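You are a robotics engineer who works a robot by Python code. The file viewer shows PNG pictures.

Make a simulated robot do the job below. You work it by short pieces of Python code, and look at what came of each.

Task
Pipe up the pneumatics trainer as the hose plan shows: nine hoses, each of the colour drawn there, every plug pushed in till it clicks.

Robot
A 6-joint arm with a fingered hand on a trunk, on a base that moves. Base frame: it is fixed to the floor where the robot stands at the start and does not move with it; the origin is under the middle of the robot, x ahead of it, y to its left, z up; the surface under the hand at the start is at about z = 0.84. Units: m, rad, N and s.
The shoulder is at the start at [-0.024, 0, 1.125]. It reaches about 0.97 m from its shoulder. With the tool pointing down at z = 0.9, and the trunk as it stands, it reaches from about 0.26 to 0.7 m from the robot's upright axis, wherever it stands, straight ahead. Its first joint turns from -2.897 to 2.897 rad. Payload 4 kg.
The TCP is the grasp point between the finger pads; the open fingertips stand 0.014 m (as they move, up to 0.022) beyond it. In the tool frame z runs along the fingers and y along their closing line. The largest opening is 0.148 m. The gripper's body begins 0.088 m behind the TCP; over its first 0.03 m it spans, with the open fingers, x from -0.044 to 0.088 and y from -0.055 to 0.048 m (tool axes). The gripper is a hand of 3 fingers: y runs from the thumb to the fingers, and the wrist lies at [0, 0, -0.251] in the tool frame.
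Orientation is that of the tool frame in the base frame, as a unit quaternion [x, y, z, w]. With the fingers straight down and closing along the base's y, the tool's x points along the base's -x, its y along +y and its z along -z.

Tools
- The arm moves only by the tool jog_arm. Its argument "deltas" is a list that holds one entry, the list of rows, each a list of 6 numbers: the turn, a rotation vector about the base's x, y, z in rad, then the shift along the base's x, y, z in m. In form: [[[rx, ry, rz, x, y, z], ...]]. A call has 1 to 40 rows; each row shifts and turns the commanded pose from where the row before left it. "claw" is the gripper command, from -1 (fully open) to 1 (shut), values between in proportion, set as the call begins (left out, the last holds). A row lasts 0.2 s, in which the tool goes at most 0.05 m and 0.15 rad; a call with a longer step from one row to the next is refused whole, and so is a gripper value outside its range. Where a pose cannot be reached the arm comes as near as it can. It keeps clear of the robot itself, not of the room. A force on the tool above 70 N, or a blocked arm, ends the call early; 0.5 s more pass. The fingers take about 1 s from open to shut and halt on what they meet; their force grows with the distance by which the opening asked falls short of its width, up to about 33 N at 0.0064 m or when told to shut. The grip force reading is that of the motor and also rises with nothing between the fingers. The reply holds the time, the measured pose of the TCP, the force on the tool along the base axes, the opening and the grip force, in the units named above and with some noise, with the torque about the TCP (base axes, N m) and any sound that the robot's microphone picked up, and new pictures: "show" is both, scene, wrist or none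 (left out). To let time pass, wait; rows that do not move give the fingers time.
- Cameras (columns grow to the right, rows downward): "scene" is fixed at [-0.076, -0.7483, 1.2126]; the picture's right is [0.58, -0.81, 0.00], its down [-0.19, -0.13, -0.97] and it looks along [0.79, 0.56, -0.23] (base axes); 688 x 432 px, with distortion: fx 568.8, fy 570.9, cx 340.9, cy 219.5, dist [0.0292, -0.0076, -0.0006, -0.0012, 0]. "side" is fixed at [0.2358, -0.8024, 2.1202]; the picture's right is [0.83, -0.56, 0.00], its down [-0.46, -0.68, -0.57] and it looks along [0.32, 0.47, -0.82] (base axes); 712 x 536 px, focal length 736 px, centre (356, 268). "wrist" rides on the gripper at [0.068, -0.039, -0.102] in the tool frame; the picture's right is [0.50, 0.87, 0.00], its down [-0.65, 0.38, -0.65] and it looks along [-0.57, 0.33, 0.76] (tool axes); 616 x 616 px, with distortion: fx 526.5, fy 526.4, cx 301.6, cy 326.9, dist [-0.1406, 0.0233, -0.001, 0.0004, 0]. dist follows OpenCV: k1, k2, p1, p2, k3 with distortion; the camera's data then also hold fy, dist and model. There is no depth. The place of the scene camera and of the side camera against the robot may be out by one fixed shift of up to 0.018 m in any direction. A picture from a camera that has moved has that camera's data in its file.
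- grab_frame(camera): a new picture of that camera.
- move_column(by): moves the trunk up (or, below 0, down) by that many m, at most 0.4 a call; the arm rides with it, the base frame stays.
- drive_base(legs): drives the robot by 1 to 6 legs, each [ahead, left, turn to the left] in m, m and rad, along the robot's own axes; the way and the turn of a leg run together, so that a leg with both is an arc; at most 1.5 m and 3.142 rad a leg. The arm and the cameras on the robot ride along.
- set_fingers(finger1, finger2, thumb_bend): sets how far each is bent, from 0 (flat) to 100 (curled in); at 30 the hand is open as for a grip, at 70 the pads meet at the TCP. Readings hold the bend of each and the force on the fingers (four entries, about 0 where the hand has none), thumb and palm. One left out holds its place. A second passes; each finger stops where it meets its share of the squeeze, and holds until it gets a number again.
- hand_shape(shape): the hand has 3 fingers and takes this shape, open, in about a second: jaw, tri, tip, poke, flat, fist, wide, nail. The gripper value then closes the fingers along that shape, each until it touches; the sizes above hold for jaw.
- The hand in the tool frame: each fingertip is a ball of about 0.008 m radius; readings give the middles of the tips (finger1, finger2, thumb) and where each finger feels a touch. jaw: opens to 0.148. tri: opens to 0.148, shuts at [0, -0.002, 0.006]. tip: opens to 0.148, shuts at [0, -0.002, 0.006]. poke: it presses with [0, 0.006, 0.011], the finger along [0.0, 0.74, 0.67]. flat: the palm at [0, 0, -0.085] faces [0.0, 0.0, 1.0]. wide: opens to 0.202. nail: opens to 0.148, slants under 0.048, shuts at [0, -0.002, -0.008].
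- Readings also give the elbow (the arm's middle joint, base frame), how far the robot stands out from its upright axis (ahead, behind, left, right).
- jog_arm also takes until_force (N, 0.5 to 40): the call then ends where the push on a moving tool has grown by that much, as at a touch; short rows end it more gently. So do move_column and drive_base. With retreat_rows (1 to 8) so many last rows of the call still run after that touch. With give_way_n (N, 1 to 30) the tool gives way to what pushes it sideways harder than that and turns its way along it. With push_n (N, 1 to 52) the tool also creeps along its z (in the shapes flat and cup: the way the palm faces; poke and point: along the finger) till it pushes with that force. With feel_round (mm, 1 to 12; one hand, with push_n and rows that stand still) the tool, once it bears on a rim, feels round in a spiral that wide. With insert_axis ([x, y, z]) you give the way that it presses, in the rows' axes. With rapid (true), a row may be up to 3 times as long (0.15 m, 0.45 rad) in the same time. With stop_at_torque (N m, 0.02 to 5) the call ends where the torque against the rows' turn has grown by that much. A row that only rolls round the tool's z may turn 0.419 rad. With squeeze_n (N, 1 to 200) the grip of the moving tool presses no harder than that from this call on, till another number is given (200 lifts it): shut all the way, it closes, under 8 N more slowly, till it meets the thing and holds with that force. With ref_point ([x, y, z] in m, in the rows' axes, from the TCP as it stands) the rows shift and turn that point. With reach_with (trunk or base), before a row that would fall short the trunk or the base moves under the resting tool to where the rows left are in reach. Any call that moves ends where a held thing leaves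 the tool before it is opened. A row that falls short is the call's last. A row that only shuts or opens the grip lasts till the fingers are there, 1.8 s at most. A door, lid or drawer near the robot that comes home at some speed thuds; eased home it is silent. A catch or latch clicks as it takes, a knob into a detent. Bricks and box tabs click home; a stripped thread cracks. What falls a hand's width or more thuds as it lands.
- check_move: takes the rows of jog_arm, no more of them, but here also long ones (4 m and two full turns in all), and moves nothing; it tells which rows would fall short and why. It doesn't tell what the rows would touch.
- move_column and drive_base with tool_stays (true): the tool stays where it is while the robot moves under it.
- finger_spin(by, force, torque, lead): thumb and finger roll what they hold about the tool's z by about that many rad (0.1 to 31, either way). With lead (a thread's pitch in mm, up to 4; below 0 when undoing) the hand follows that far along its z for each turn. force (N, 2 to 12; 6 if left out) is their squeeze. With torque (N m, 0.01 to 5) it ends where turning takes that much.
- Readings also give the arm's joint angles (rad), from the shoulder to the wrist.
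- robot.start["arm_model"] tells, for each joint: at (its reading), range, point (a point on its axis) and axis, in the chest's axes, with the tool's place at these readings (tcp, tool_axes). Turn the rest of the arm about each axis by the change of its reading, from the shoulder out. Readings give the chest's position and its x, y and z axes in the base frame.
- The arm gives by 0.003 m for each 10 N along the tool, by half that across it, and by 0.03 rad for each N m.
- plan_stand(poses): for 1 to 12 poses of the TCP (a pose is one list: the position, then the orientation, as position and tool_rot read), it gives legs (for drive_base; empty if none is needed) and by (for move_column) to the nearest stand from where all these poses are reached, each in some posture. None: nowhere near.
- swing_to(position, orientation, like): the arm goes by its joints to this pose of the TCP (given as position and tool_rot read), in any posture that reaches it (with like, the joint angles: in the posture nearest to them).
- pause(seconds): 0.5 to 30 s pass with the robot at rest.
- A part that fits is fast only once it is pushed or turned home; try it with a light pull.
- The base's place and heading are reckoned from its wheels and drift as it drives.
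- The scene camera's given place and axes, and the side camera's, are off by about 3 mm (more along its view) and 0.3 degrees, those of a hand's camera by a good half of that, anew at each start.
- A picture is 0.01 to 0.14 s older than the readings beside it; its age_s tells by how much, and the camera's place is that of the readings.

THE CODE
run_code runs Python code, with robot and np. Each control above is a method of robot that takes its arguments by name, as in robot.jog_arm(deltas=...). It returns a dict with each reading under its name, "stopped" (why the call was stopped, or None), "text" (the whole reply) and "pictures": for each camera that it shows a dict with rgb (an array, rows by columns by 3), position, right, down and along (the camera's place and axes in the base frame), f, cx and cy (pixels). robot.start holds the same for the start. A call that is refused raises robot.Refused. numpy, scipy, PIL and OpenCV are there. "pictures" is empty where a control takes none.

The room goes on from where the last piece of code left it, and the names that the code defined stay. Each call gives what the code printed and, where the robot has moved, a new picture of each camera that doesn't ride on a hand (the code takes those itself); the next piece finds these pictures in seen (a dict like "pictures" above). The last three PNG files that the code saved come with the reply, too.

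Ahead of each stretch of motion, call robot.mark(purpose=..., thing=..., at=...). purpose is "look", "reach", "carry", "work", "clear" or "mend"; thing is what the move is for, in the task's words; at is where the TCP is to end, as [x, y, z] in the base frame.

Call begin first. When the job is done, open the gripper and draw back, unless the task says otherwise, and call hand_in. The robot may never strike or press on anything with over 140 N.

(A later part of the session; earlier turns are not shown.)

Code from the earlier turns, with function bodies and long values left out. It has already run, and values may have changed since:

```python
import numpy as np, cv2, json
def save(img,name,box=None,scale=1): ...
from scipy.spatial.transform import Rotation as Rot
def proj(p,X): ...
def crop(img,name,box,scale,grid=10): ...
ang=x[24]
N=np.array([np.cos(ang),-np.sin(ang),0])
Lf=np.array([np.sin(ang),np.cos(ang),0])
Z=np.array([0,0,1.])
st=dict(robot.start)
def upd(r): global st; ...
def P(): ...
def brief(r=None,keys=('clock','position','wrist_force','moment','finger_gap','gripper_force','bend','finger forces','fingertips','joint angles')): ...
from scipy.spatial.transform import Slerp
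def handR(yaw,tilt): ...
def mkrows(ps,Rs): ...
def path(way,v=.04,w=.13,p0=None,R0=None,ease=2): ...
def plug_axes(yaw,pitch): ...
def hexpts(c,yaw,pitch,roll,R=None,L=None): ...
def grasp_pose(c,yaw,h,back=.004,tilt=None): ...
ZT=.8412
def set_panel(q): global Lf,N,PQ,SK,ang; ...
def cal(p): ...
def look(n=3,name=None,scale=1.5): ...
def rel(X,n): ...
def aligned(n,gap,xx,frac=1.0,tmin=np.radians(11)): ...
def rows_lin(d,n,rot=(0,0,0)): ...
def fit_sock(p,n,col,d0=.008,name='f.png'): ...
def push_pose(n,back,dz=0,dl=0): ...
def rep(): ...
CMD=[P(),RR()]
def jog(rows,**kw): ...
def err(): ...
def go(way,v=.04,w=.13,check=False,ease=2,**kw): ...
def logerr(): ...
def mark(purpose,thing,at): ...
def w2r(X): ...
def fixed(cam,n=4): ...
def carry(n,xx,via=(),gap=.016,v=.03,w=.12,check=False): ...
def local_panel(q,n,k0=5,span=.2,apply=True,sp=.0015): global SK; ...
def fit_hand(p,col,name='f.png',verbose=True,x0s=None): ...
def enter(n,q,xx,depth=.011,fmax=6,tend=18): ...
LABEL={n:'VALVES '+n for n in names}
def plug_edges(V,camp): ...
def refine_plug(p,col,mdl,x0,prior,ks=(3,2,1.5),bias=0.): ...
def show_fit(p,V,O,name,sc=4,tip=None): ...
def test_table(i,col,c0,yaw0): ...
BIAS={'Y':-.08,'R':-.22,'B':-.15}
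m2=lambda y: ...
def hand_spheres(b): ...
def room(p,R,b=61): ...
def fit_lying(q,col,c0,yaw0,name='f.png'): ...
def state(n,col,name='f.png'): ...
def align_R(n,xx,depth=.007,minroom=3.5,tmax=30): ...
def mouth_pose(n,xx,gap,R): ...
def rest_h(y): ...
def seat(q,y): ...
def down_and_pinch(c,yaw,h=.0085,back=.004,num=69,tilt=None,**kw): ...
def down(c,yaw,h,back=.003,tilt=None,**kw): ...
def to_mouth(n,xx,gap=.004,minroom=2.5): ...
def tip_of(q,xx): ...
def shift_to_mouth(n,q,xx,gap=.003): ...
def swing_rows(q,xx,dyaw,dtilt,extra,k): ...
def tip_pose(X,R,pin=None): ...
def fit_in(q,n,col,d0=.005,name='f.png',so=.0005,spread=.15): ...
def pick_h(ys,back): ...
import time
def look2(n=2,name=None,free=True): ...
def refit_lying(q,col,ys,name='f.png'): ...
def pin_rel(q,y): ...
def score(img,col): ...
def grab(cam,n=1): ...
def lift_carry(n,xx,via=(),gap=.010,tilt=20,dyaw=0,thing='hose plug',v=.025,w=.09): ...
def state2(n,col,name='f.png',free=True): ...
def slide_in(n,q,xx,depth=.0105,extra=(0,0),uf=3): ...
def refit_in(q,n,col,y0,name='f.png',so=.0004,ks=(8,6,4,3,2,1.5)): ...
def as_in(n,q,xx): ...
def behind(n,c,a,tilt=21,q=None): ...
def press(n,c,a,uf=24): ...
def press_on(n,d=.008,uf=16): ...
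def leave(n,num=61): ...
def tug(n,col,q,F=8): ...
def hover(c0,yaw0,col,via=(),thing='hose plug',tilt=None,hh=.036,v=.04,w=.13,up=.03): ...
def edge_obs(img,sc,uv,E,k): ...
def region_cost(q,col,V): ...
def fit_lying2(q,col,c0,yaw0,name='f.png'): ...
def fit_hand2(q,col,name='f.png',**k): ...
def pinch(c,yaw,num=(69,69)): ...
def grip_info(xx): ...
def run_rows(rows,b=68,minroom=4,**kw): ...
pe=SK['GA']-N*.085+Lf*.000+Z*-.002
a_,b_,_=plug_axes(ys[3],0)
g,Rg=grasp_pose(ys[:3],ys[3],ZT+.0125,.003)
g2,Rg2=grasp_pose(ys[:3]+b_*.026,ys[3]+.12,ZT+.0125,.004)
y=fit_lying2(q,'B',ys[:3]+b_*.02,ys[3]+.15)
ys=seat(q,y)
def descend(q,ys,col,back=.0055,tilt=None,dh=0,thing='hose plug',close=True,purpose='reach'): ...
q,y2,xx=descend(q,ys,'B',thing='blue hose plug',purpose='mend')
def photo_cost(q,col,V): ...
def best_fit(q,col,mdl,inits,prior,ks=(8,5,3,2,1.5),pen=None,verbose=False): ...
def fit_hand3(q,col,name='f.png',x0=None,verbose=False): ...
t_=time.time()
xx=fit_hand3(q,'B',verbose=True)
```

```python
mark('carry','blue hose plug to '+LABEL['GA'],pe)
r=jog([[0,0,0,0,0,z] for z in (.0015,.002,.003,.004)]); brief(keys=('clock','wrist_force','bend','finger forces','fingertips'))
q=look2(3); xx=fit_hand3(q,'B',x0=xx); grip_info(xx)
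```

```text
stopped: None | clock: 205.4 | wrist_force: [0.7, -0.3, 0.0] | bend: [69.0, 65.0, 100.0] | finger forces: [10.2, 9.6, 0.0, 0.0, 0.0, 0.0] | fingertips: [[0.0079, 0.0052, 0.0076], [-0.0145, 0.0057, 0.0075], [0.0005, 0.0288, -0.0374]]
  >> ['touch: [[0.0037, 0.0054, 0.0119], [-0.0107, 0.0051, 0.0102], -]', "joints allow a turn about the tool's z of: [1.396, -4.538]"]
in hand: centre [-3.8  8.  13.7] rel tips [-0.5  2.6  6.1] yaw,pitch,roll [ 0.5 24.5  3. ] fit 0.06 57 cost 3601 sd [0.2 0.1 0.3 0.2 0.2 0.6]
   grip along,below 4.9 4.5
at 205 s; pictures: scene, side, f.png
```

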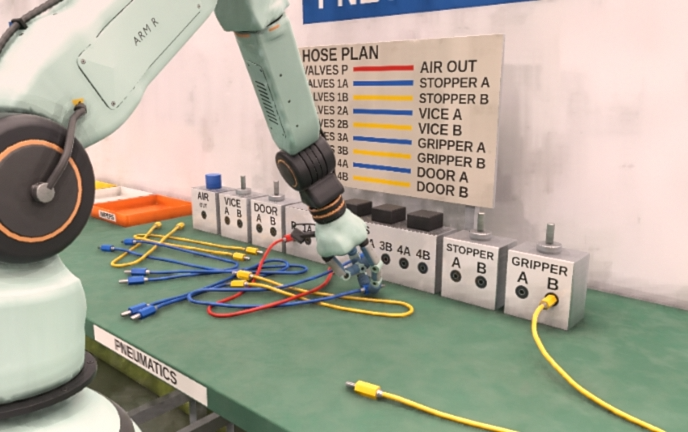

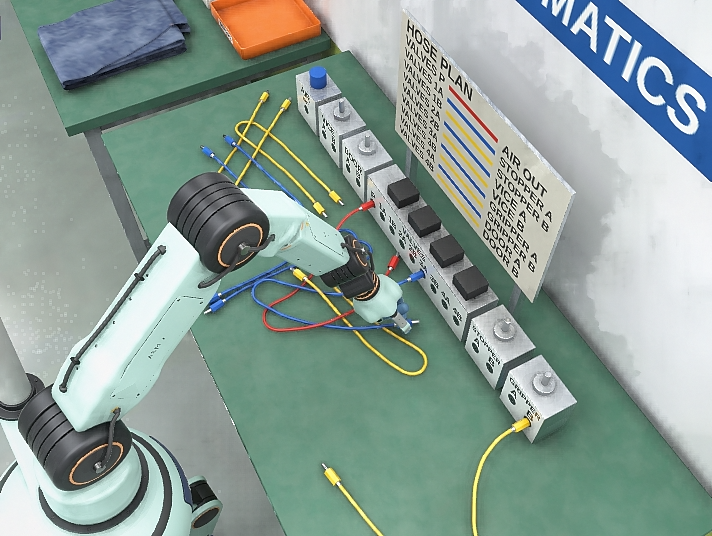

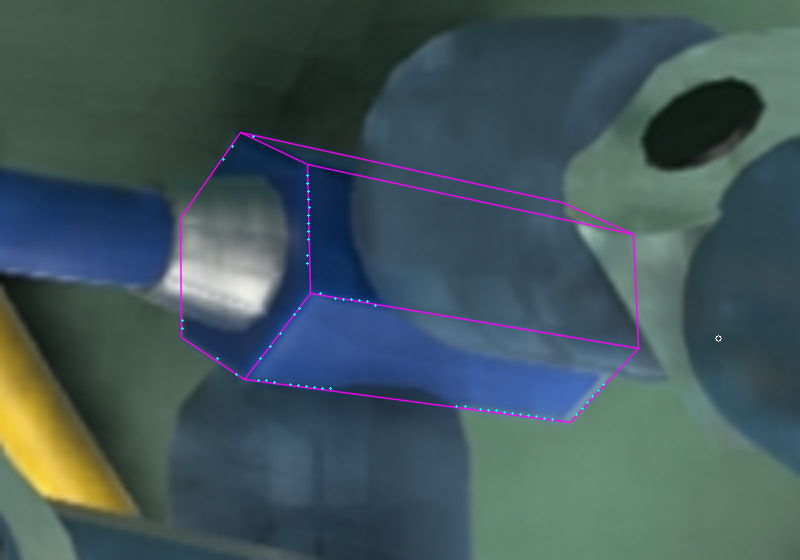

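```python
def premouth(n,xx,gap=.012,tilt=20,dyaw=0,sink=.0012):
    Rt=handR(-ang+np.radians(dyaw),np.radians(tilt))
    xa=np.r_[xx[:3]+[0,-.0003,sink],np.radians(dyaw)*1.0,np.radians(tilt-1.5),0]
    return mouth_pose(n,xa,gap,Rt),Rt
pe,Rt=premouth('GA',xx)
way=[(np.array([.742,-.262,.876]),handR(np.radians(-35),np.radians(25))),(np.array([.712,-.36,.880]),handR(np.radians(-50),np.radians(24))),(np.array([.690,-.445,.882]),handR(np.radians(-42),np.radians(23))),(np.array([.700,-.478,.885]),handR(np.radians(-22),np.radians(22))),(pe-N*.025-Z*.002,Rt),(pe,Rt)]
mark('carry','blue hose plug to '+LABEL['GA'],pe)
r=run_rows(path(way,.02,.09,p0=CMD[0],R0=CMD[1]))
q,xx=state2('GA','B')
```

```text
22 rows, least room 32.4 every row is in reach
stopped: None | clock: 210.1 | wrist_force: [-0.9, 0.5, -1.6] | bend: [70.0, 66.0, 100.0] | finger forces: [10.7, 10.3, 0.1, 0.0, 0.0, 0.0] | fingertips: [[0.0052, 0.0083, 0.0055], [-0.0151, 0.0033, 0.008], [0.0005, 0.0288, -0.0374]] | joint angles: [0.422, 0.688, 0.0, 1.574, 0.367, 0.447, -0.606]
  >> ['touch: [[0.0017, 0.0076, 0.0097], [-0.0112, 0.0048, 0.0123], -]', "joints allow a turn about the tool's z of: [3.491, -2.443]"]
   seen ['SB'] panel shift (N,L,Z) [ 0.6 -0.4  0.2] res 0.1
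in hand: centre [-5.2  7.9 13.6] rel tips [-0.2  2.1  6.9] yaw,pitch,roll [25.3  7.1  4.8] fit 0.08 60 cost 5874 sd [0.2 0.1 0.3 0.3 0.3 0.5]
tip rel GA [-17.5 -13.4   5.7] meets face at [-21.7   9.4] dir left,up deg [-25.  11.] room 33.6 grip along,below 2.9 6.6
at 210 s; pictures: scene, side, f.png
```

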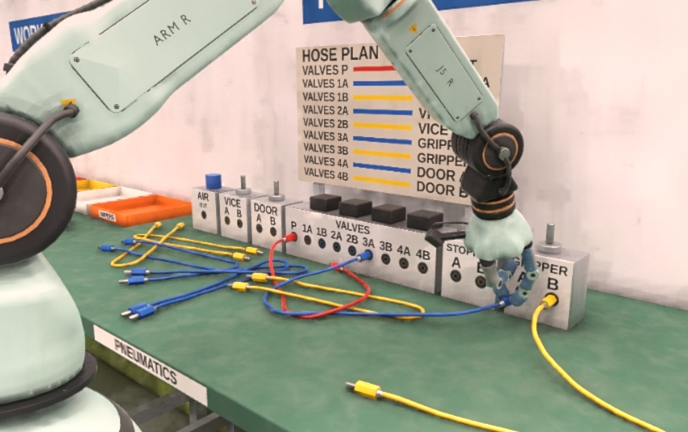

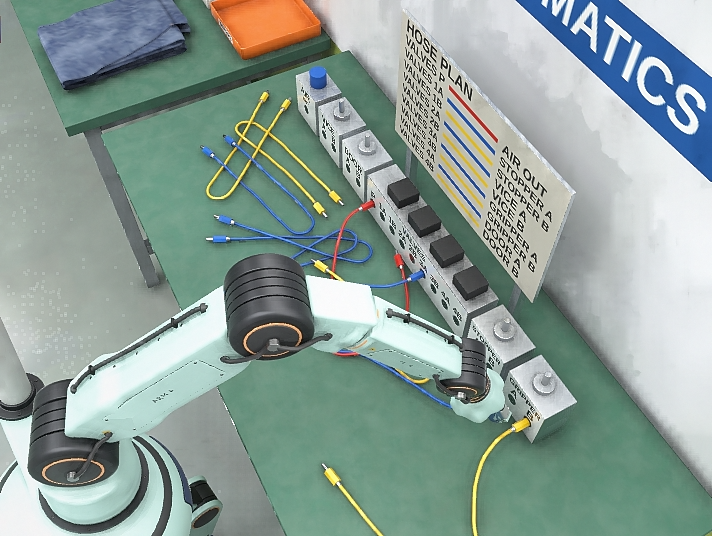

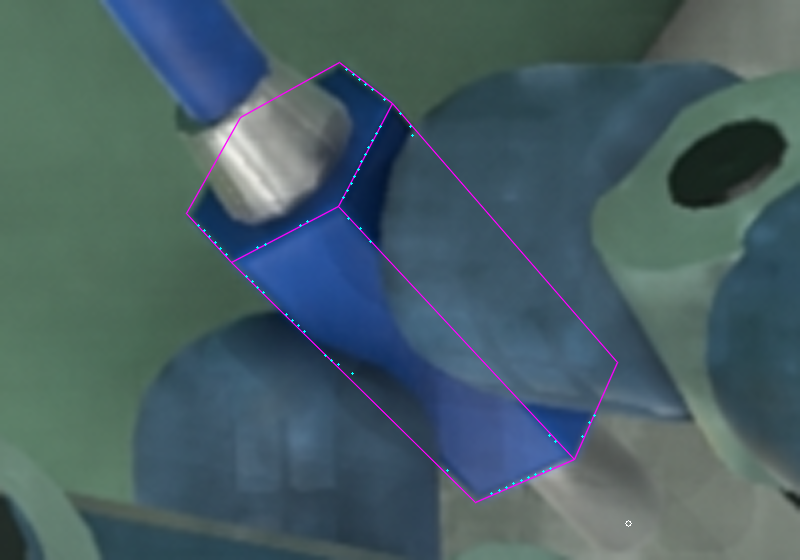

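```python
xs=xx.copy(); xs[4]=np.radians(14)
pe,Rt=premouth('GA',xs,gap=.014,tilt=15,dyaw=5,sink=0)
way=[(np.array([.742,-.505,.897]),handR(np.radians(-25),np.radians(19))),(np.array([.722,-.562,.897]),handR(np.radians(-42),np.radians(17))),(np.array([.712,-.515,.895]),handR(np.radians(-15),np.radians(16))),(pe-N*.022+Z*.001,Rt),(pe,Rt)]
mark('carry','blue hose plug to '+LABEL['GA'],pe)
r=run_rows(path(way,.018,.09,p0=CMD[0],R0=CMD[1]))
q,xx=state2('GA','B')
```

```text
19 rows, least room 28.4 every row is in reach
stopped: None | clock: 214.3 | wrist_force: [-0.2, 0.5, 0.7] | bend: [70.0, 67.0, 100.0] | finger forces: [11.4, 11.1, 0.0, 0.0, 0.1, 0.1] | fingertips: [[0.0052, 0.0083, 0.0055], [-0.0148, 0.0009, 0.0071], [0.0005, 0.0288, -0.0374]] | joint angles: [0.417, 0.726, 0.0, 1.473, 0.262, 0.593, -0.579]
  >> ['touch: [[0.0022, 0.0066, 0.0109], [-0.0102, 0.0034, 0.0128], -]', "joints allow a turn about the tool's z of: [3.491, -2.443]"]
   no sockets seen
in hand: centre [-5.1 10.4  7.8] rel tips [-0.3  5.8  1.5] yaw,pitch,roll [10.3  7.8 18.3] fit 0.03 16 cost 7942 sd [0.8 0.3 1.1 0.8 0.7 1.4]
tip rel GA [-13.6  -0.7   7.7] meets face at [-2.   9.4] dir left,up deg [-5.4  6.8] room 29.0 grip along,below 5.9 1.0
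at 214 s; pictures: scene, side, f.png
```

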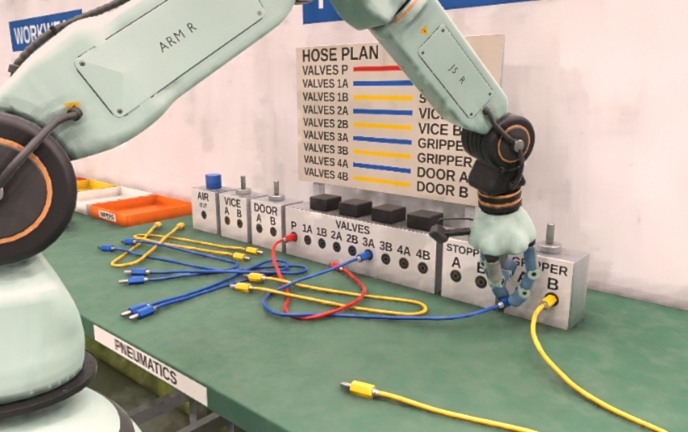

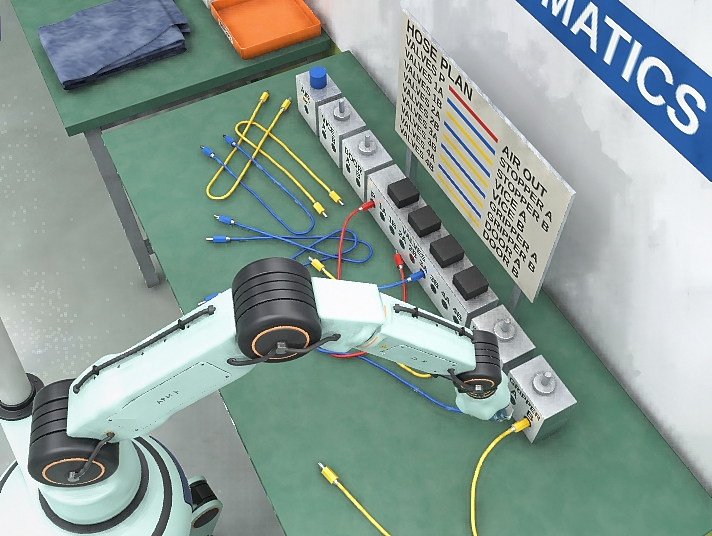

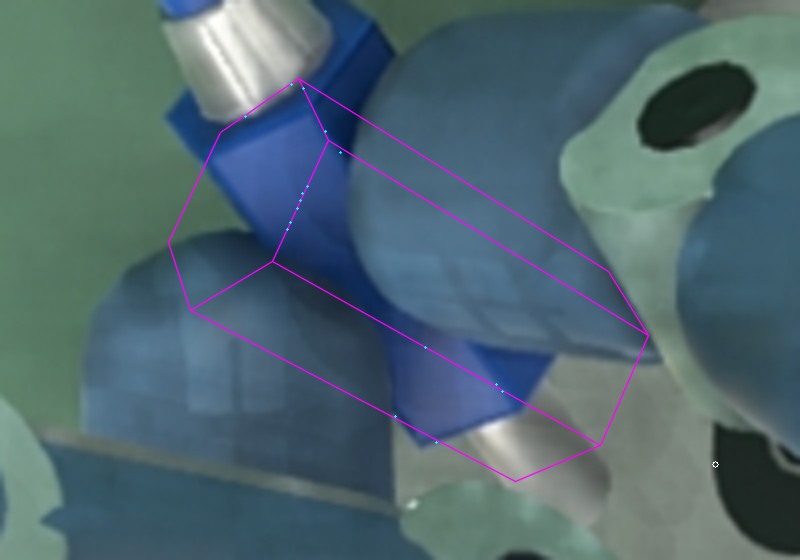

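```python
def fit_hand3(q,col,name='f.png',x0=None,verbose=False):
    Rt,T=q['Rt'],q['T']; ft=np.array(q['st']['fingertips']); mid=(ft[0]+ft[1])/2
    mdl=lambda y: T+hexpts(y[:3],np.pi/2+y[3],y[4],y[5])@Rt.T; cand=[]
    rng=np.random.default_rng(0); ya0=np.clip((ft[0,1]-ft[1,1])/.012,-.8,.8)
    for i in range(420):
        pi_=rng.uniform(-.15,.55); ya=rng.normal(ya0*rng.uniform(.4,1),.17); al=rng.uniform(-.003,.010); be=rng.uniform(.001,.009)
        y0=np.r_[mid+al*plug_axes(np.pi/2+ya,pi_)[0]+be*plug_axes(np.pi/2+ya,pi_)[2],ya,pi_,rng.normal(0,.08)]
        c_,n_=photo_cost(q,col,mdl(y0)); cand.append((c_-n_*2,y0))
    cand.sort(key=lambda t:t[0]); inits=[t[1] for t in cand[:12]]+([] if x0 is None else [np.array(x0)])
    def pr(y):
        a=plug_axes(np.pi/2+y[3],y[4])[0]; b=plug_axes(np.pi/2+y[3],y[4])[1]; return -(y[:3]-mid)@b
    b=best_fit(q,col,mdl,inits,lambda y:np.tile((pr(y)+.0002)/.001*.4/3,9),pen=lambda y:2*(pr(y)/.001)**2,verbose=verbose)
    if b is None: print('no plug in hand'); save(q['rgb'],name); return None
    y,O,md,sd=b[1]; y[5]=(y[5]+np.pi/6)%(np.pi/3)-np.pi/6
    print('in hand: centre',(y[:3]*1e3).round(1),'rel tips',((y[:3]-mid)*1000).round(1),'yaw,pitch,roll',np.degrees(y[3:]).round(1),'fit',round(md,2),len(O),'cost',b[2],'side',round(pr(y)*1e3,1),'sd',(sd*[1e3,1e3,1e3,57,57,57]).round(1))
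    show_fit(q,mdl(y),O,name); return y
def report(n,q,xx):
    t,aw=tip_of(q,xx); t=rel(t,n); al=np.array([aw@N,aw@Lf,aw[2]])
    print('tip rel',n,(t*1000).round(1),'meets face at',((t-al*t[0]/al[0])*1000).round(1)[1:],'dir left,up deg',np.degrees(np.arcsin(al[1:])).round(1),'room',room(q['T'],q['Rt'],69)[0]); grip_info(xx)
xx=fit_hand3(q,'B',verbose=True); report('GA',q,xx); save(q['rgb'],'w.png',scale=1.5)
s=fixed('scene'); crop(s['rgb'],'s.png',(220,220,620,400),3,0)
```

```text
-254.6 7988 31 [-11.   12.7  20.1] [35.5 13.4  3.8]
-256.8 7753 17 [-11.9  13.9  19.7] [36.3 17.4  2. ]
-262.5 7994 20 [-10.2  12.3  18.5] [34.8 12.4  3.9]
-262.7 7948 19 [-9.1 10.9 14.7] [35.1 24.2 -0.7]
-263.6 7956 18 [-9.8 11.1 16.6] [34.4 19.1  0.1]
-267.1 7929 15 [-10.2  11.4  15.4] [33.  21.2 -1.5]
-273.4 8096 15 [-7.7 11.7 11.6] [20.3  8.1 11.5]
-275.3 8211 17 [-8.7  9.8 13.6] [32.  23.1  2.1]
in hand: centre [-11.   12.7  20.1] rel tips [-6.2  8.1 13.8] yaw,pitch,roll [35.5 13.4  3.8] fit 0.15 31 cost 7988 side -0.3 sd [0.6 0.3 0.8 0.5 0.6 0.9]
tip rel GA [-11.3 -18.1  -7.7] meets face at [-24.5  -7.9] dir left,up deg [-29.5  -1.1] room 29.0
   grip along,below 13.1 11.0
at 214 s; pictures: f.png, w.png, s.png
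```

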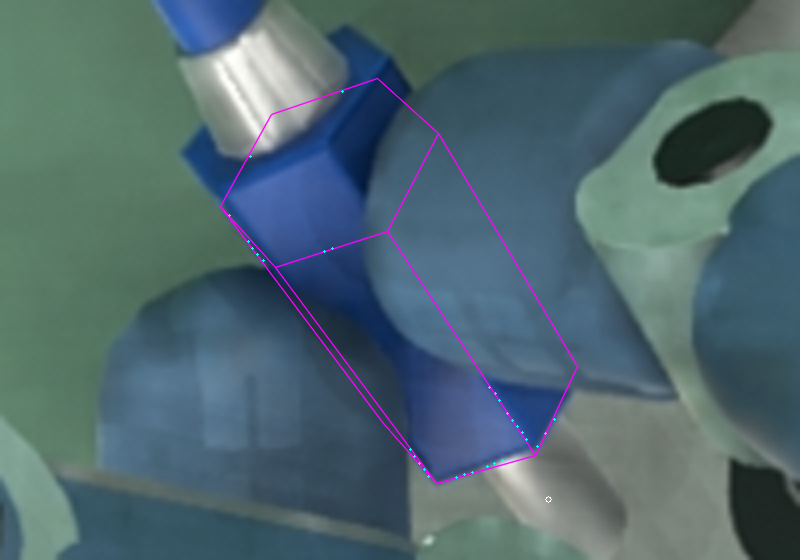

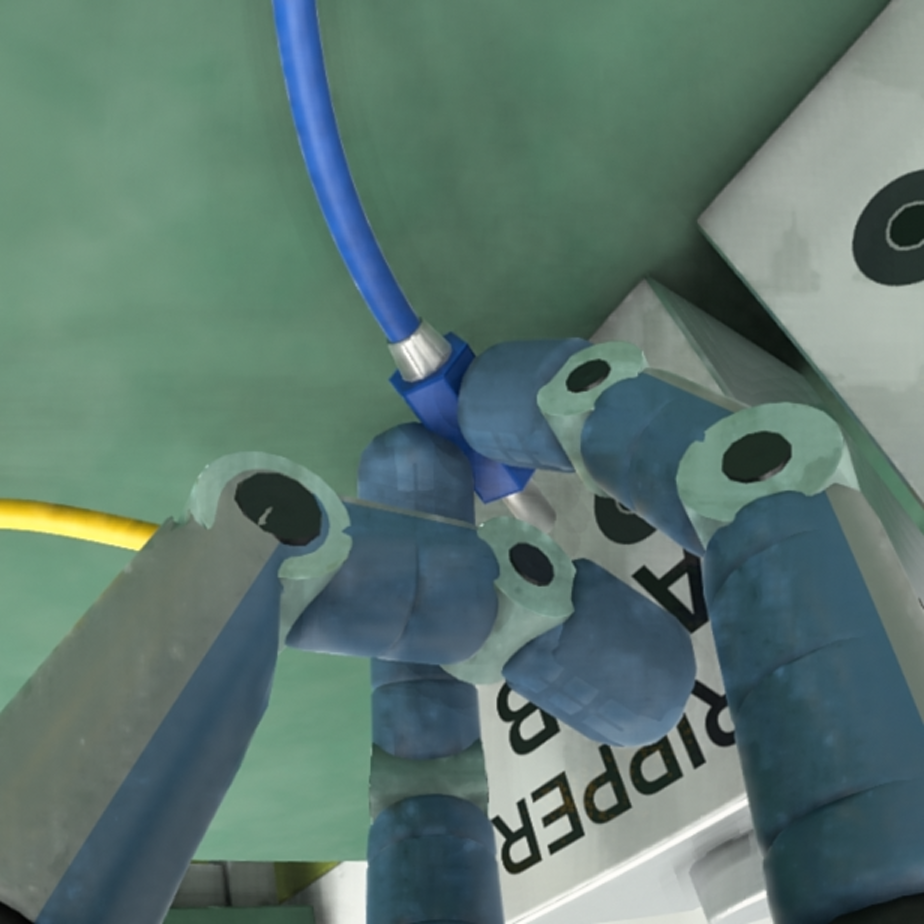

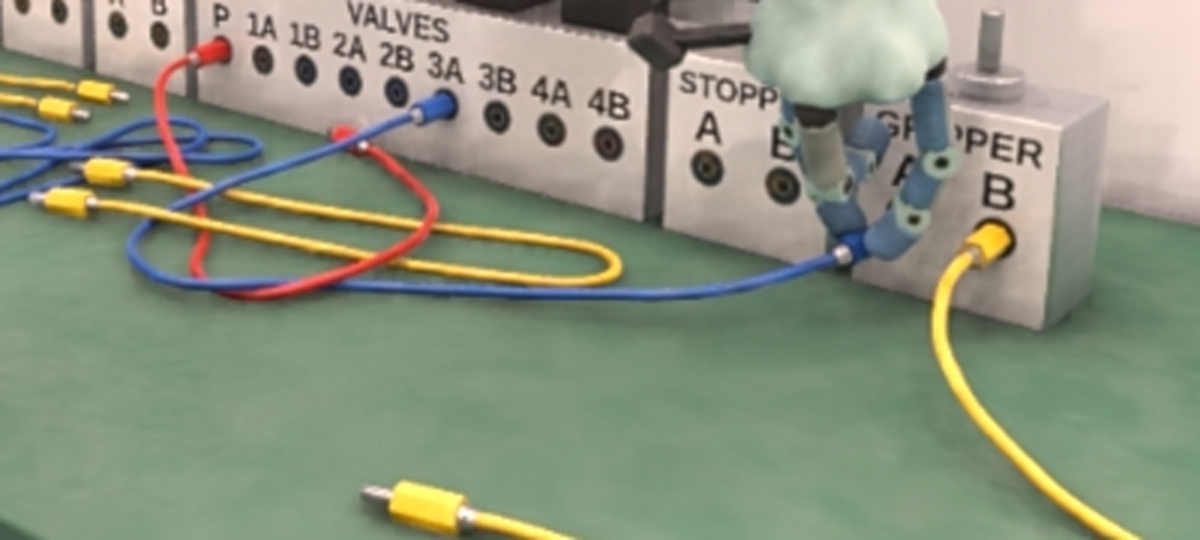

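```python
Rt_,T_=q['Rt'],q['T']; mdl=lambda y: T_+hexpts(y[:3],np.pi/2+y[3],y[4],y[5])@Rt_.T
inits=[np.r_[-.005+dx,.006+dy,.014,np.radians([ya,pi_,ro])] for dx in (0,-.002) for dy in (0,.002) for ya in (30,37) for pi_ in (0,8) for ro in (5,)]
b=best_fit(q,'B',mdl,inits,lambda y:[(y[0]+.005)/.003],verbose=True); xx=b[1][0]; show_fit(q,mdl(xx),b[1][1],'f.png'); report('GA',q,xx)
print(photo_cost(q,'B',mdl(xx)))
```

```text
-229.6 8188 62 [-5.5  8.  14. ] [29.5 -0.9  5.9]
-236.6 8248 57 [-5.5  8.  13.9] [29.5 -0.9  6. ]
-245.0 8207 45 [-5.3  7.9 13.2] [29.8 -2.1  6.2]
-250.5 8477 50 [-5.9  8.  14. ] [28.6  0.2  7.5]
-253.9 8658 56 [-5.2  7.9 13.4] [30.1  0.9  6.2]
-255.3 8671 54 [-5.2  7.9 13.4] [30.2  0.9  6.2]
-256.1 8645 53 [-5.2  7.9 13.4] [30.   0.8  6.3]
-256.6 8656 52 [-5.4  8.  13.6] [30.1  0.8  6. ]
tip rel GA [-17.6 -10.9   4.8] meets face at [-19.4   9.6] dir left,up deg [-24.8  13.9] room 29.0
   grip along,below 3.2 7.8
(np.float64(8188.548876272101), 2180)
at 214 s; pictures: f.png
```

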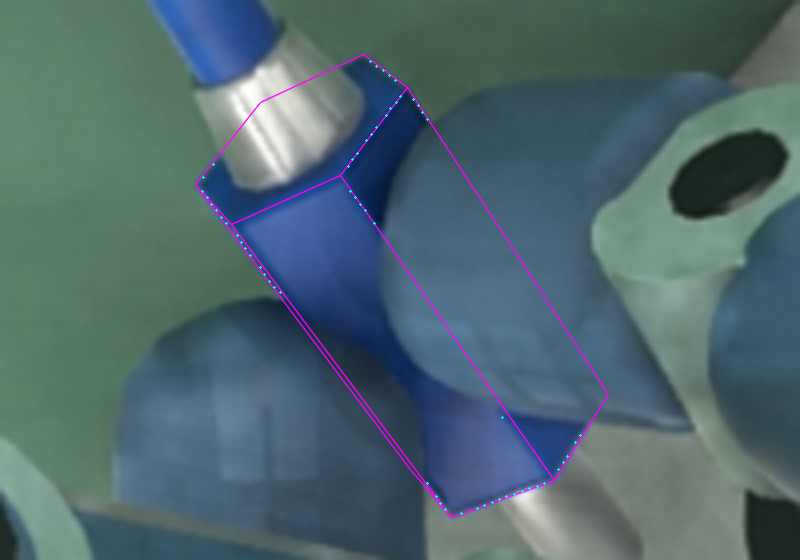

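```python
def ball_of(q,xx):
    t,aw=tip_of(q,xx); return t-aw*.003,aw
def ball_to(n,q,xx,gap=.0045):
    b_,aw=ball_of(q,xx); d=SK[n]-N*gap-b_; print('   shift',(d@np.array([N,Lf,Z]).T*1000).round(1))
    lat=d-N*(d@N); way=[(CMD[0]+lat*.85+N*(d@N)*.5,CMD[1]),(CMD[0]+d,CMD[1])]
    mark('carry','plug to '+LABEL[n],CMD[0]+d); go(way,v=.007,ease=1.5)
def state2(n,col,name='f.png',free=True,x0=None):
    q=look2(3,free=free); local_panel(q,n); xx=fit_hand3(q,col,name=name,x0=x0)
    if xx is not None: report(n,q,xx); print('   ball rel',(rel(ball_of(q,xx)[0],n)*1e3).round(1))
    return q,xx
def photo_cost(q,col,V):
    if '_sc' not in q or q['_sc'][0]!=col:
        sc=score(q['rgb'],col); M=cv2.erode((sc>.55).astype(np.uint8),np.ones((3,3),np.uint8)); n_,lab=cv2.connectedComponents(M)
        f=q['rgb'].astype(np.float32); q['_sc']=(col,lab,np.log(f.sum(2)+20),(f[...,1]>f[...,2]+3)&(f[...,1]>f[...,0]+12)&(sc<.2))
    _,lab,lum,green=q['_sc']; uv=proj(q,V); L=np.zeros(lab.shape,np.uint8); cp=q['position']; c=V.mean(0)
    faces=[[i,(i+1)%6,(i+1)%6+6,i+6] for i in range(6)]+[list(range(6)),list(range(6,12))]
    for k,f in enumerate(faces):
        m=V[f].mean(0)
        if (m-c)@(cp-m)>0: cv2.fillConvexPoly(L,np.round(uv[f]*16).astype(np.int32),k+1,shift=4)
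    a=V[:6].mean(0)-V[6:].mean(0); a/=np.linalg.norm(a); hs=np.zeros_like(L); u=proj(q,[V[6:].mean(0)-a*.013,V[6:].mean(0)-a*.04]).astype(int); cv2.line(hs,tuple(u[0]),tuple(u[1]),1,30)
    ids,cn=np.unique(lab[(L>0)&(lab>0)],return_counts=True)
    if len(ids)==0: return 1e5,0
    M=np.isin(lab,ids[cn>.1*cn.max()]); near=cv2.dilate((L>0).astype(np.uint8),np.ones((61,61),np.uint8))>0
    cost=5.*(M&(L==0)&near&(hs==0)).sum()+1.*(green&(L>0)).sum(); npx=0
    for k in range(1,9):
        yy,xs=np.nonzero(M&(L==k))
        if len(yy)<6: continue
        z=lum[yy,xs]; A=np.c_[np.ones(len(yy)),(xs-xs.mean())/30,(yy-yy.mean())/30]
        w=np.linalg.solve(A.T@A+np.diag([0,.03,.05])*len(yy),A.T@z); cost+=np.minimum(((z-A@w)/.1)**2,1.5).sum(); npx+=len(yy)
    return cost,npx
x_=fit_hand3(q,'B',verbose=True)
ball_to('GA',q,xx); brief(keys=('wrist_force','finger forces','fingertips'))
q,xx=state2('GA','B',x0=xx); save(q['rgb'],'w.png',box=(200,180,500,420),scale=3)
```

```text
3.3 2250 58 [-5.5  8.  13.9] [29.5 -1.   5.9]
-0.2 2250 55 [-5.6  8.  13.9] [30.  -1.3  6. ]
-5.0 2367 58 [-5.3  7.9 13.5] [30.1  0.7  6.2]
-8.2 2370 53 [-5.2  7.9 13.4] [30.   0.8  6.2]
-8.5 2367 53 [-5.2  7.9 13.4] [30.   0.8  6.2]
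-8.8 2369 53 [-5.2  7.9 13.4] [30.1  0.8  6.2]
-8.8 2286 47 [-7.8  9.5 17. ] [28.1 -2.3  7.8]
-13.0 2392 49 [-5.4  7.9 13.6] [30.5  0.5  6.3]
in hand: centre [-5.5  8.  13.9] rel tips [-0.7  3.4  7.6] yaw,pitch,roll [29.5 -1.   5.9] fit 0.06 58 cost 2250 side 1.1 sd [0.2 0.1 0.3 0.2 0.4 0.4]
   shift [15.8  9.7 -4. ]
stopped: None | wrist_force: [0.4, -0.7, -0.6] | finger forces: [11.8, 11.3, 0.0, 0.0, 0.0, 0.1] | fingertips: [[0.0052, 0.0083, 0.0055], [-0.0148, 0.0009, 0.0071], [0.0005, 0.0288, -0.0374]]
  >> ['touch: [[0.0022, 0.0058, 0.0112], [-0.0098, 0.0036, 0.0122], -]', "joints allow a turn about the tool's z of: [3.491, -2.443]"]
   seen ['SB'] panel shift (N,L,Z) [1.2 0.5 0.2] res 0.1
in hand: centre [-5.6  8.1 14. ] rel tips [-0.8  3.5  7.7] yaw,pitch,roll [28.9 -2.   5.7] fit 0.07 53 cost 2390 side 1.0 sd [0.3 0.2 0.4 0.2 0.5 0.4]
tip rel GA [-2.1 -2.   0.9] meets face at [-3.   1.6] dir left,up deg [-24.2  15.1] room 13.0
   grip along,below 3.2 7.9
   ball rel [-4.7 -0.7  0.2]
at 218 s; pictures: scene, side, f.png, w.png
```

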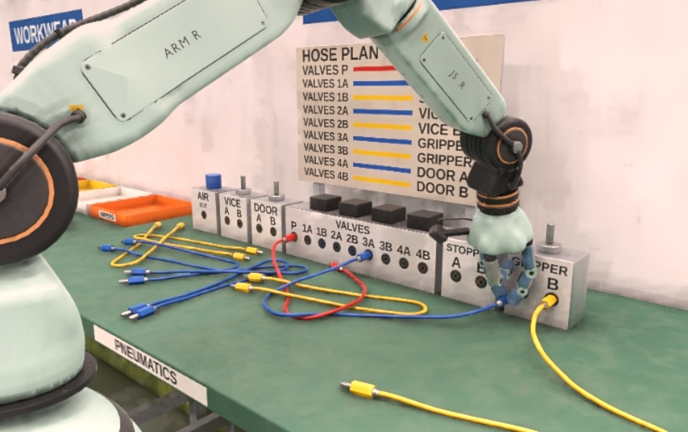

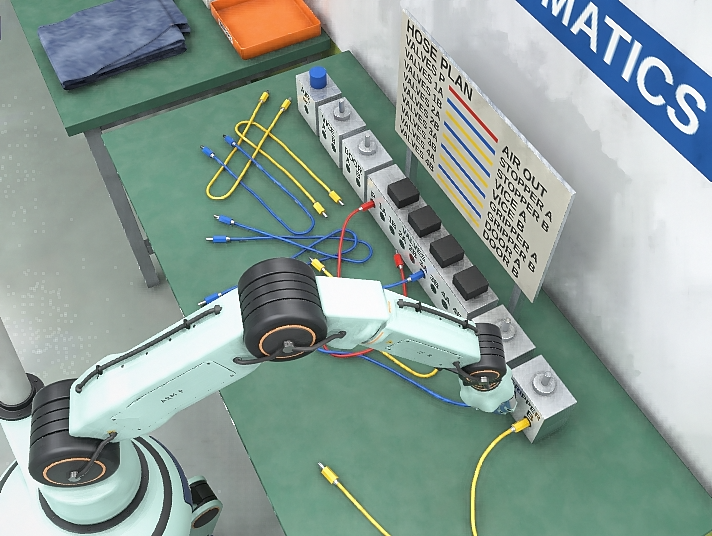

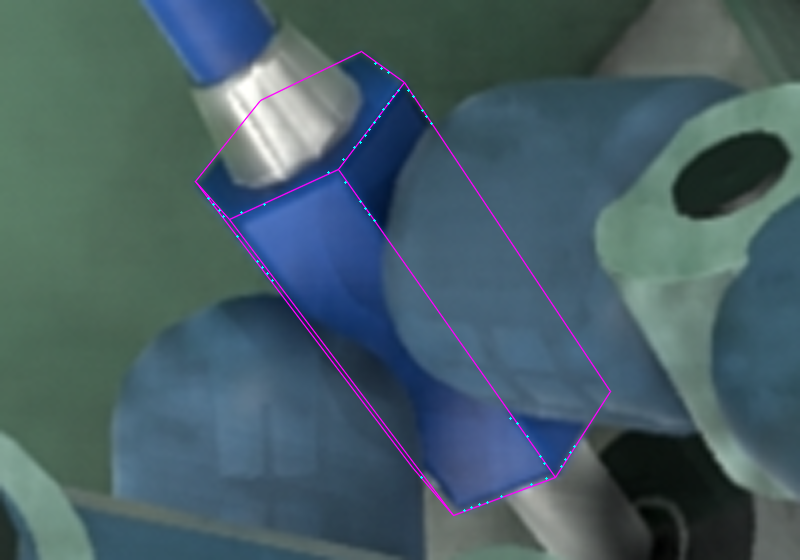

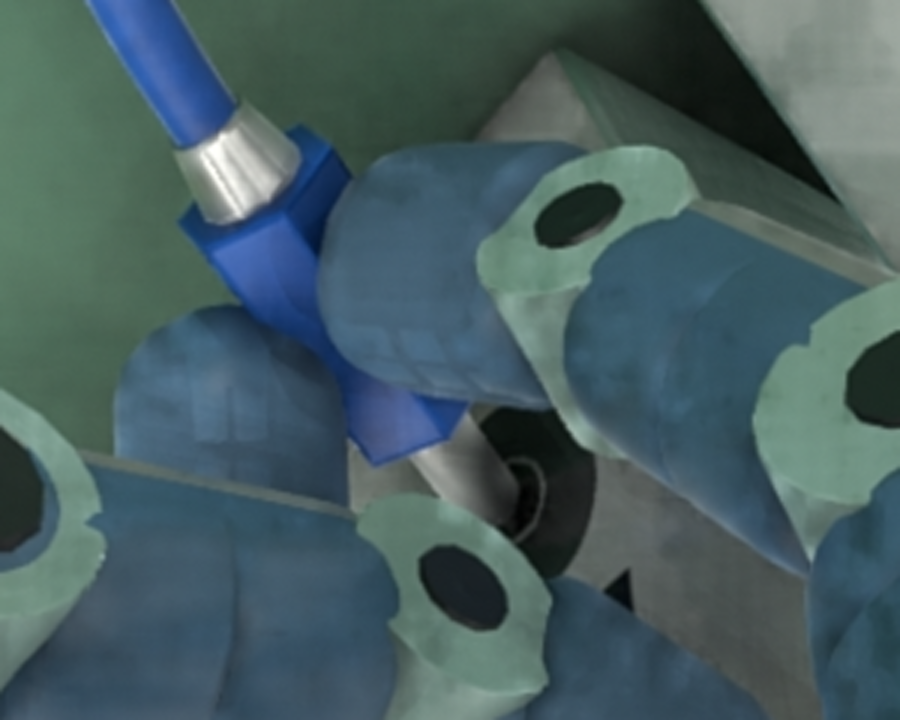

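```python
def seat_ball(n,q,xx,uf=2,over=.0012):
    b_,aw=ball_of(q,xx); r_=rel(b_,n); lat=-Lf*r_[1]-Z*r_[2]; p0=CMD[0].copy()
    mark('work','plug into '+LABEL[n],CMD[0]+lat-N*r_[0])
    d=-r_[0]+over; r=jog(rows_lin(lat+N*.001,1)+rows_lin(N*(d-.001),max(2,int(np.ceil(d/.0013)))),until_force=uf); brief(keys=('clock','wrist_force','finger forces','fingertips'))
    print('   advanced',((P()-p0)@np.array([N,Lf,Z]).T*1e3).round(1))
seat_ball('GA',q,xx)
q,xx=state2('GA','B',x0=xx,free=False); save(q['rgb'],'w.png',box=(200,180,500,420),scale=3)
```

```text
stopped: stopped in row 6: the force on the tool changed by as much as was asked; the commanded pose now lies on the row's line, as far along as the tool got | clock: 220.4 | wrist_force: [-0.1, 0.7, -0.9] | finger forces: [13.1, 12.2, 0.1, 0.0, 0.0, 0.0] | fingertips: [[0.0052, 0.0083, 0.0055], [-0.0141, 0.0012, 0.0069], [0.0005, 0.0288, -0.0374]]
  >> ['touch: [[0.0004, 0.0084, 0.0111], [-0.01, 0.0033, 0.0139], -]', "joints allow a turn about the tool's z of: [3.491, -2.443]", "stopped in row 6: the force on the tool changed by as much as was asked; the commanded pose now lies on the row's line, as far along as the tool got"]
   advanced [ 4.9  0.4 -2. ]
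   seen ['SB'] panel shift (N,L,Z) [-0.1  0.1 -0. ] res 0.0
in hand: centre [-6.2  7.7 14.9] rel tips [-1.8  3.   8.7] yaw,pitch,roll [31.6 -4.1  2.5] fit 0.11 50 cost 2505 side 0.0 sd [0.4 0.2 0.5 0.3 0.6 0.7]
tip rel GA [ 3.2 -2.9  0.3] meets face at [-1.2 -0.8] dir left,up deg [-26.9  16.7] room 8.0
   grip along,below 2.8 8.9
   ball rel [ 0.7 -1.5 -0.5]
at 220 s; pictures: scene, side, f.png, w.png
```

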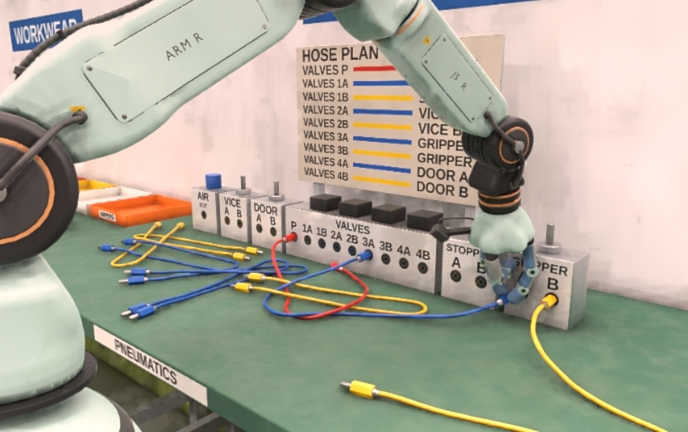

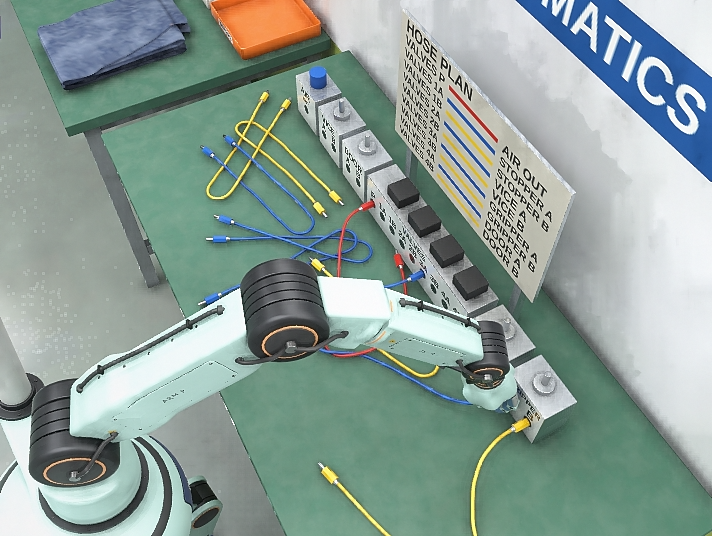

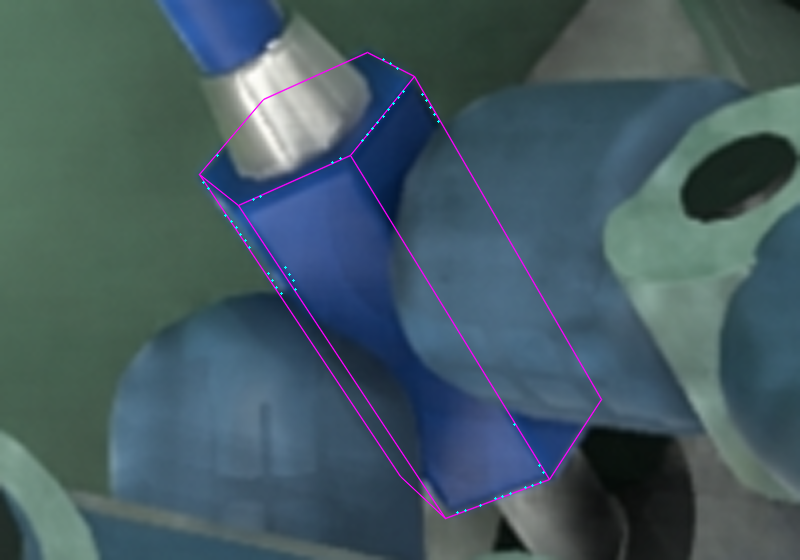

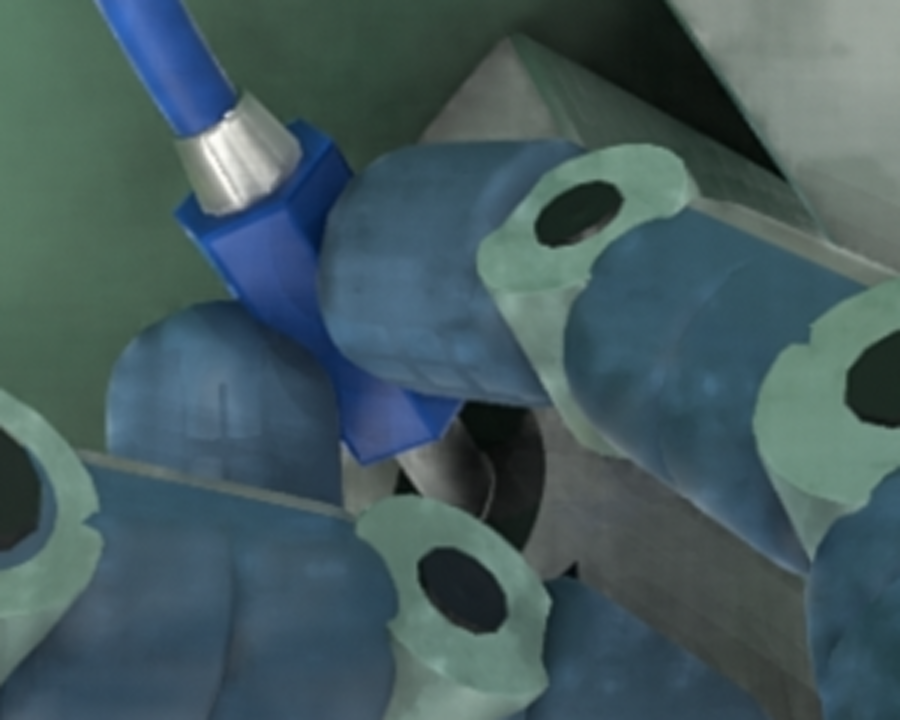

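```python
def swing(n,q,xx,left=0,up=5,tilt=None,dyaw=0,pre=.0003,step=.0025):
    b_,aw=ball_of(q,xx); a=plug_axes(np.pi/2+xx[3],xx[4])[0]; mid=np.array(st['fingertips'])[:2].mean(0)
    pt=xx[:3]-a*((xx[:3]-mid)@a); G=q['T']+q['Rt']@pt; Lr=np.linalg.norm(b_-G)
    l0,u0=np.arctan2(aw@Lf,aw@N),np.arcsin(aw[2]); l1,u1=np.radians([left,up])
    t0=np.arcsin(np.hypot(*CMD[1][:2,2])); R1=handR(-ang+np.radians(dyaw),t0 if tilt is None else np.radians(tilt)); sl=Slerp([0,1],Rot.from_matrix([CMD[1],R1]))
    k=max(2,int(np.ceil(max(Lr*np.hypot(l1-l0,u1-u0)/step,Rot.from_matrix(R1@CMD[1].T).magnitude()/.04)))); ps=[];Rs=[]; G0=CMD[0]+CMD[1]@pt
    for s_ in np.linspace(0,1,k+1):
        a_=plug_axes(-ang+l0+(l1-l0)*s_,u0+(u1-u0)*s_)[0]; R_=sl(s_).as_matrix(); ps.append(G0+Lr*(aw-a_)+N*pre*s_-R_@pt); Rs.append(R_)
    print('   swing',((ps[-1]+Rs[-1]@pt-G0)@np.array([N,Lf,Z]).T*1e3).round(1),'room',room(ps[-1],Rs[-1],68)[0]); return mkrows(ps,Rs)
rows=swing('GA',q,xx,left=2,up=10,tilt=9,dyaw=2)
mark('work','plug into '+LABEL['GA'],CMD[0]+np.sum(rows,0)[3:])
r=jog(rows); brief(keys=('clock','wrist_force','bend','finger forces','fingertips'))
q,xx=state2('GA','B',free=False); save(q['rgb'],'w.png',box=(200,180,500,420),scale=3)
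```

```text
swing [ -3.9 -14.5   3.4] room 5.8
stopped: None | clock: 222.2 | wrist_force: [-0.3, 1.1, -0.2] | bend: [70.0, 67.0, 100.0] | finger forces: [12.1, 11.8, 0.1, 0.1, 0.0, 0.0] | fingertips: [[0.0047, 0.0087, 0.0058], [-0.0138, 0.0, 0.0069], [0.0005, 0.0288, -0.0374]]
  >> ['touch: [[0.0018, 0.0057, 0.0113], [-0.0097, 0.0037, 0.0145], -]', "joints allow a turn about the tool's z of: [3.316, -2.618]"]
   seen ['SB'] panel shift (N,L,Z) [0.3 1.1 0.1] res 0.1
in hand: centre [-4.9  7.  13.2] rel tips [-0.3  2.7  6.8] yaw,pitch,roll [31.  -3.3  4.6] fit 0.11 62 cost 2491 side 1.1 sd [0.3 0.2 0.4 0.2 0.4 0.4]
tip rel GA [ -1.4 -17.9   2.2] meets face at [-18.7   2.5] dir left,up deg [-29.2  10.7] room 5.2
   grip along,below 2.1 7.0
   ball rel [ -3.9 -16.5   1.7]
at 222 s; pictures: scene, side, f.png, w.png
```

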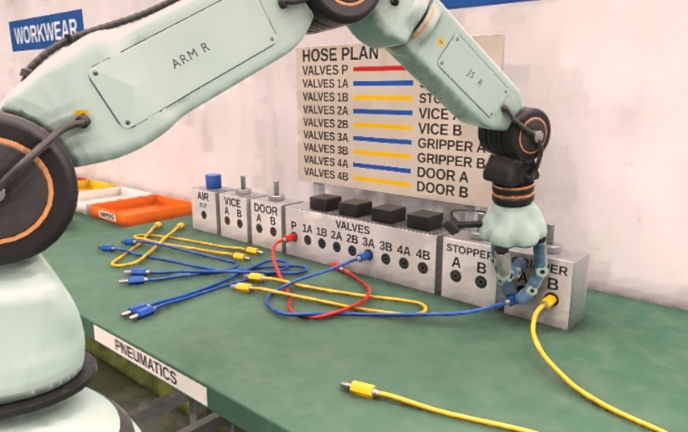

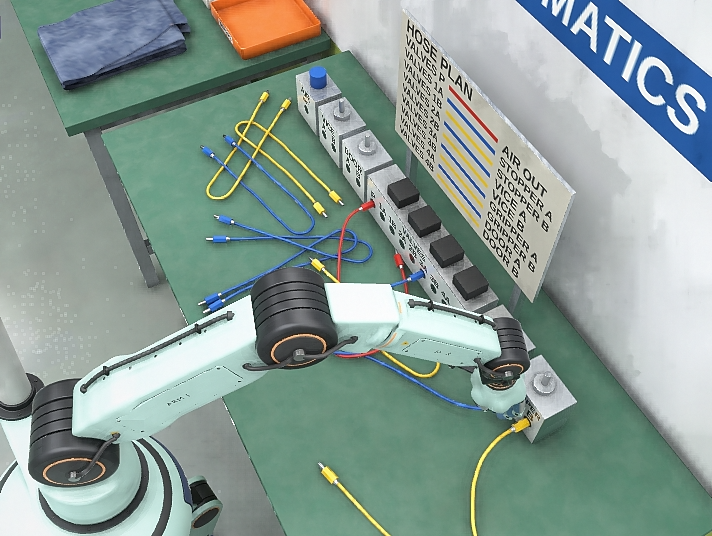

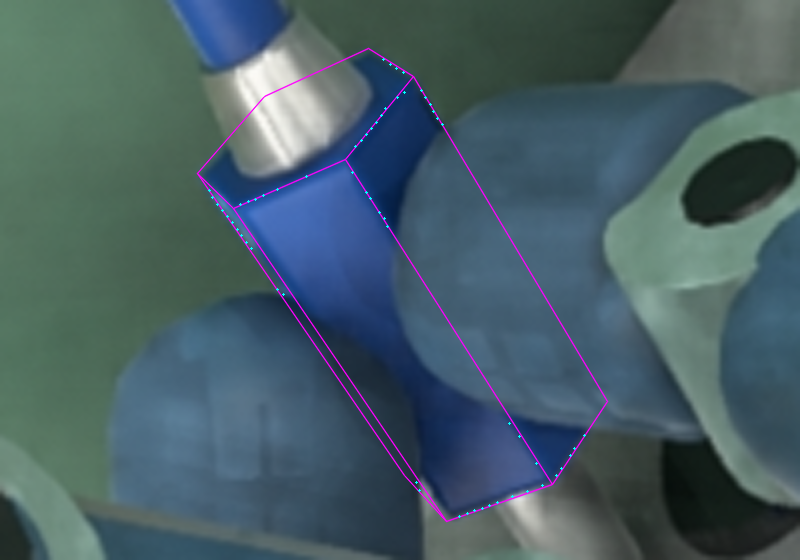

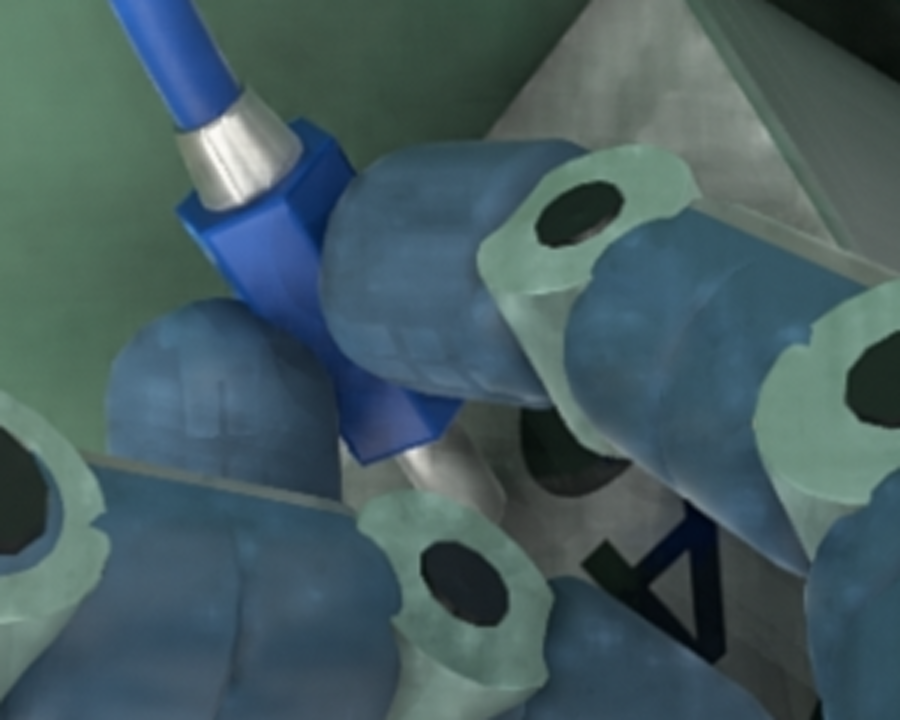

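```python
b_,aw=ball_of(q,xx); print(rel(b_,'GA')*1e3)
# room when the ball is seated with the present hand attitude
d=SK['GA']+N*.0005-b_; print(room(CMD[0]+d,CMD[1],68),room(CMD[0]+d,CMD[1],69))
for t_ in (9,11,13):
    for dy_ in (0,-5):
        R_=handR(-ang+np.radians(dy_),np.radians(t_)); a=plug_axes(np.pi/2+xx[3],xx[4])[0]; p_=SK['GA']+N*.0005-R_@(xx[:3]+.027*a); print(t_,dy_,room(p_,R_,68),np.degrees(np.arcsin([R_@a@Lf,(R_@a)[2]])).round(1))
```

```text
[ -3.9387 -16.4688   1.6731]
(np.float64(1.4), 24) (np.float64(1.4), 24)
9 0 (np.float64(0.2), 24) [-31.  11.]
9 -5 (np.float64(-1.5), 24) [-35.9  11. ]
11 0 (np.float64(1.9), 24) [-31.   12.7]
11 -5 (np.float64(0.3), 24) [-35.8  12.7]
13 0 (np.float64(3.6), 24) [-31.   14.4]
13 -5 (np.float64(2.0), 24) [-35.8  14.4]
at 222 s; pictures: none, as the robot has not moved
```

```python
H=lambda yaw,tilt: handR(np.radians(yaw),np.radians(tilt))
way=[(np.array([.70,-.492,.880]),H(-30,10)),(np.array([.60,-.53,.875]),H(-62,10)),(np.array([.567,-.585,.875]),H(-64,10)),(np.array([.63,-.553,.875]),H(-28,10)),(np.array([.695,-.492,.872]),H(5,10)),(np.array([.712,-.470,.866]),H(12,10))]
mark('mend','blue hose plug',way[-1][0])
r=run_rows(path(way,.022,.1,p0=CMD[0],R0=CMD[1]))
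q=look2(3,'w.png'); xx=fit_hand3(q,'B',x0=xx); report('GA',q,xx)
```

```text
29 rows, least room 9.0 every row is in reach
stopped: None | clock: 228.3 | wrist_force: [-0.1, -0.5, -0.6] | bend: [70.0, 67.0, 100.0] | finger forces: [12.0, 11.7, 0.0, 0.0, 0.0, 0.0] | fingertips: [[0.005, 0.0087, 0.0058], [-0.0145, 0.0005, 0.0071], [0.0005, 0.0288, -0.0374]] | joint angles: [0.438, 0.745, 0.0, 1.517, 0.281, 0.634, -0.857]
  >> ['touch: [[0.0007, 0.006, 0.0103], [-0.0092, 0.0028, 0.0128], -]', "joints allow a turn about the tool's z of: [3.84, -2.094]"]
in hand: centre [-4.9  7.2 13. ] rel tips [-0.2  2.6  6.6] yaw,pitch,roll [28.7  0.1  5.8] fit 0.14 56 cost 2275 side 1.1 sd [0.3 0.2 0.4 0.2 0.5 0.4]
tip rel GA [-51.3  -2.7 -24.9] meets face at [-12.1 -16.8] dir left,up deg [-10.3   8.8] room 57.0
   grip along,below 2.4 6.6
at 228 s; pictures: scene, side, w.png, f.png
```

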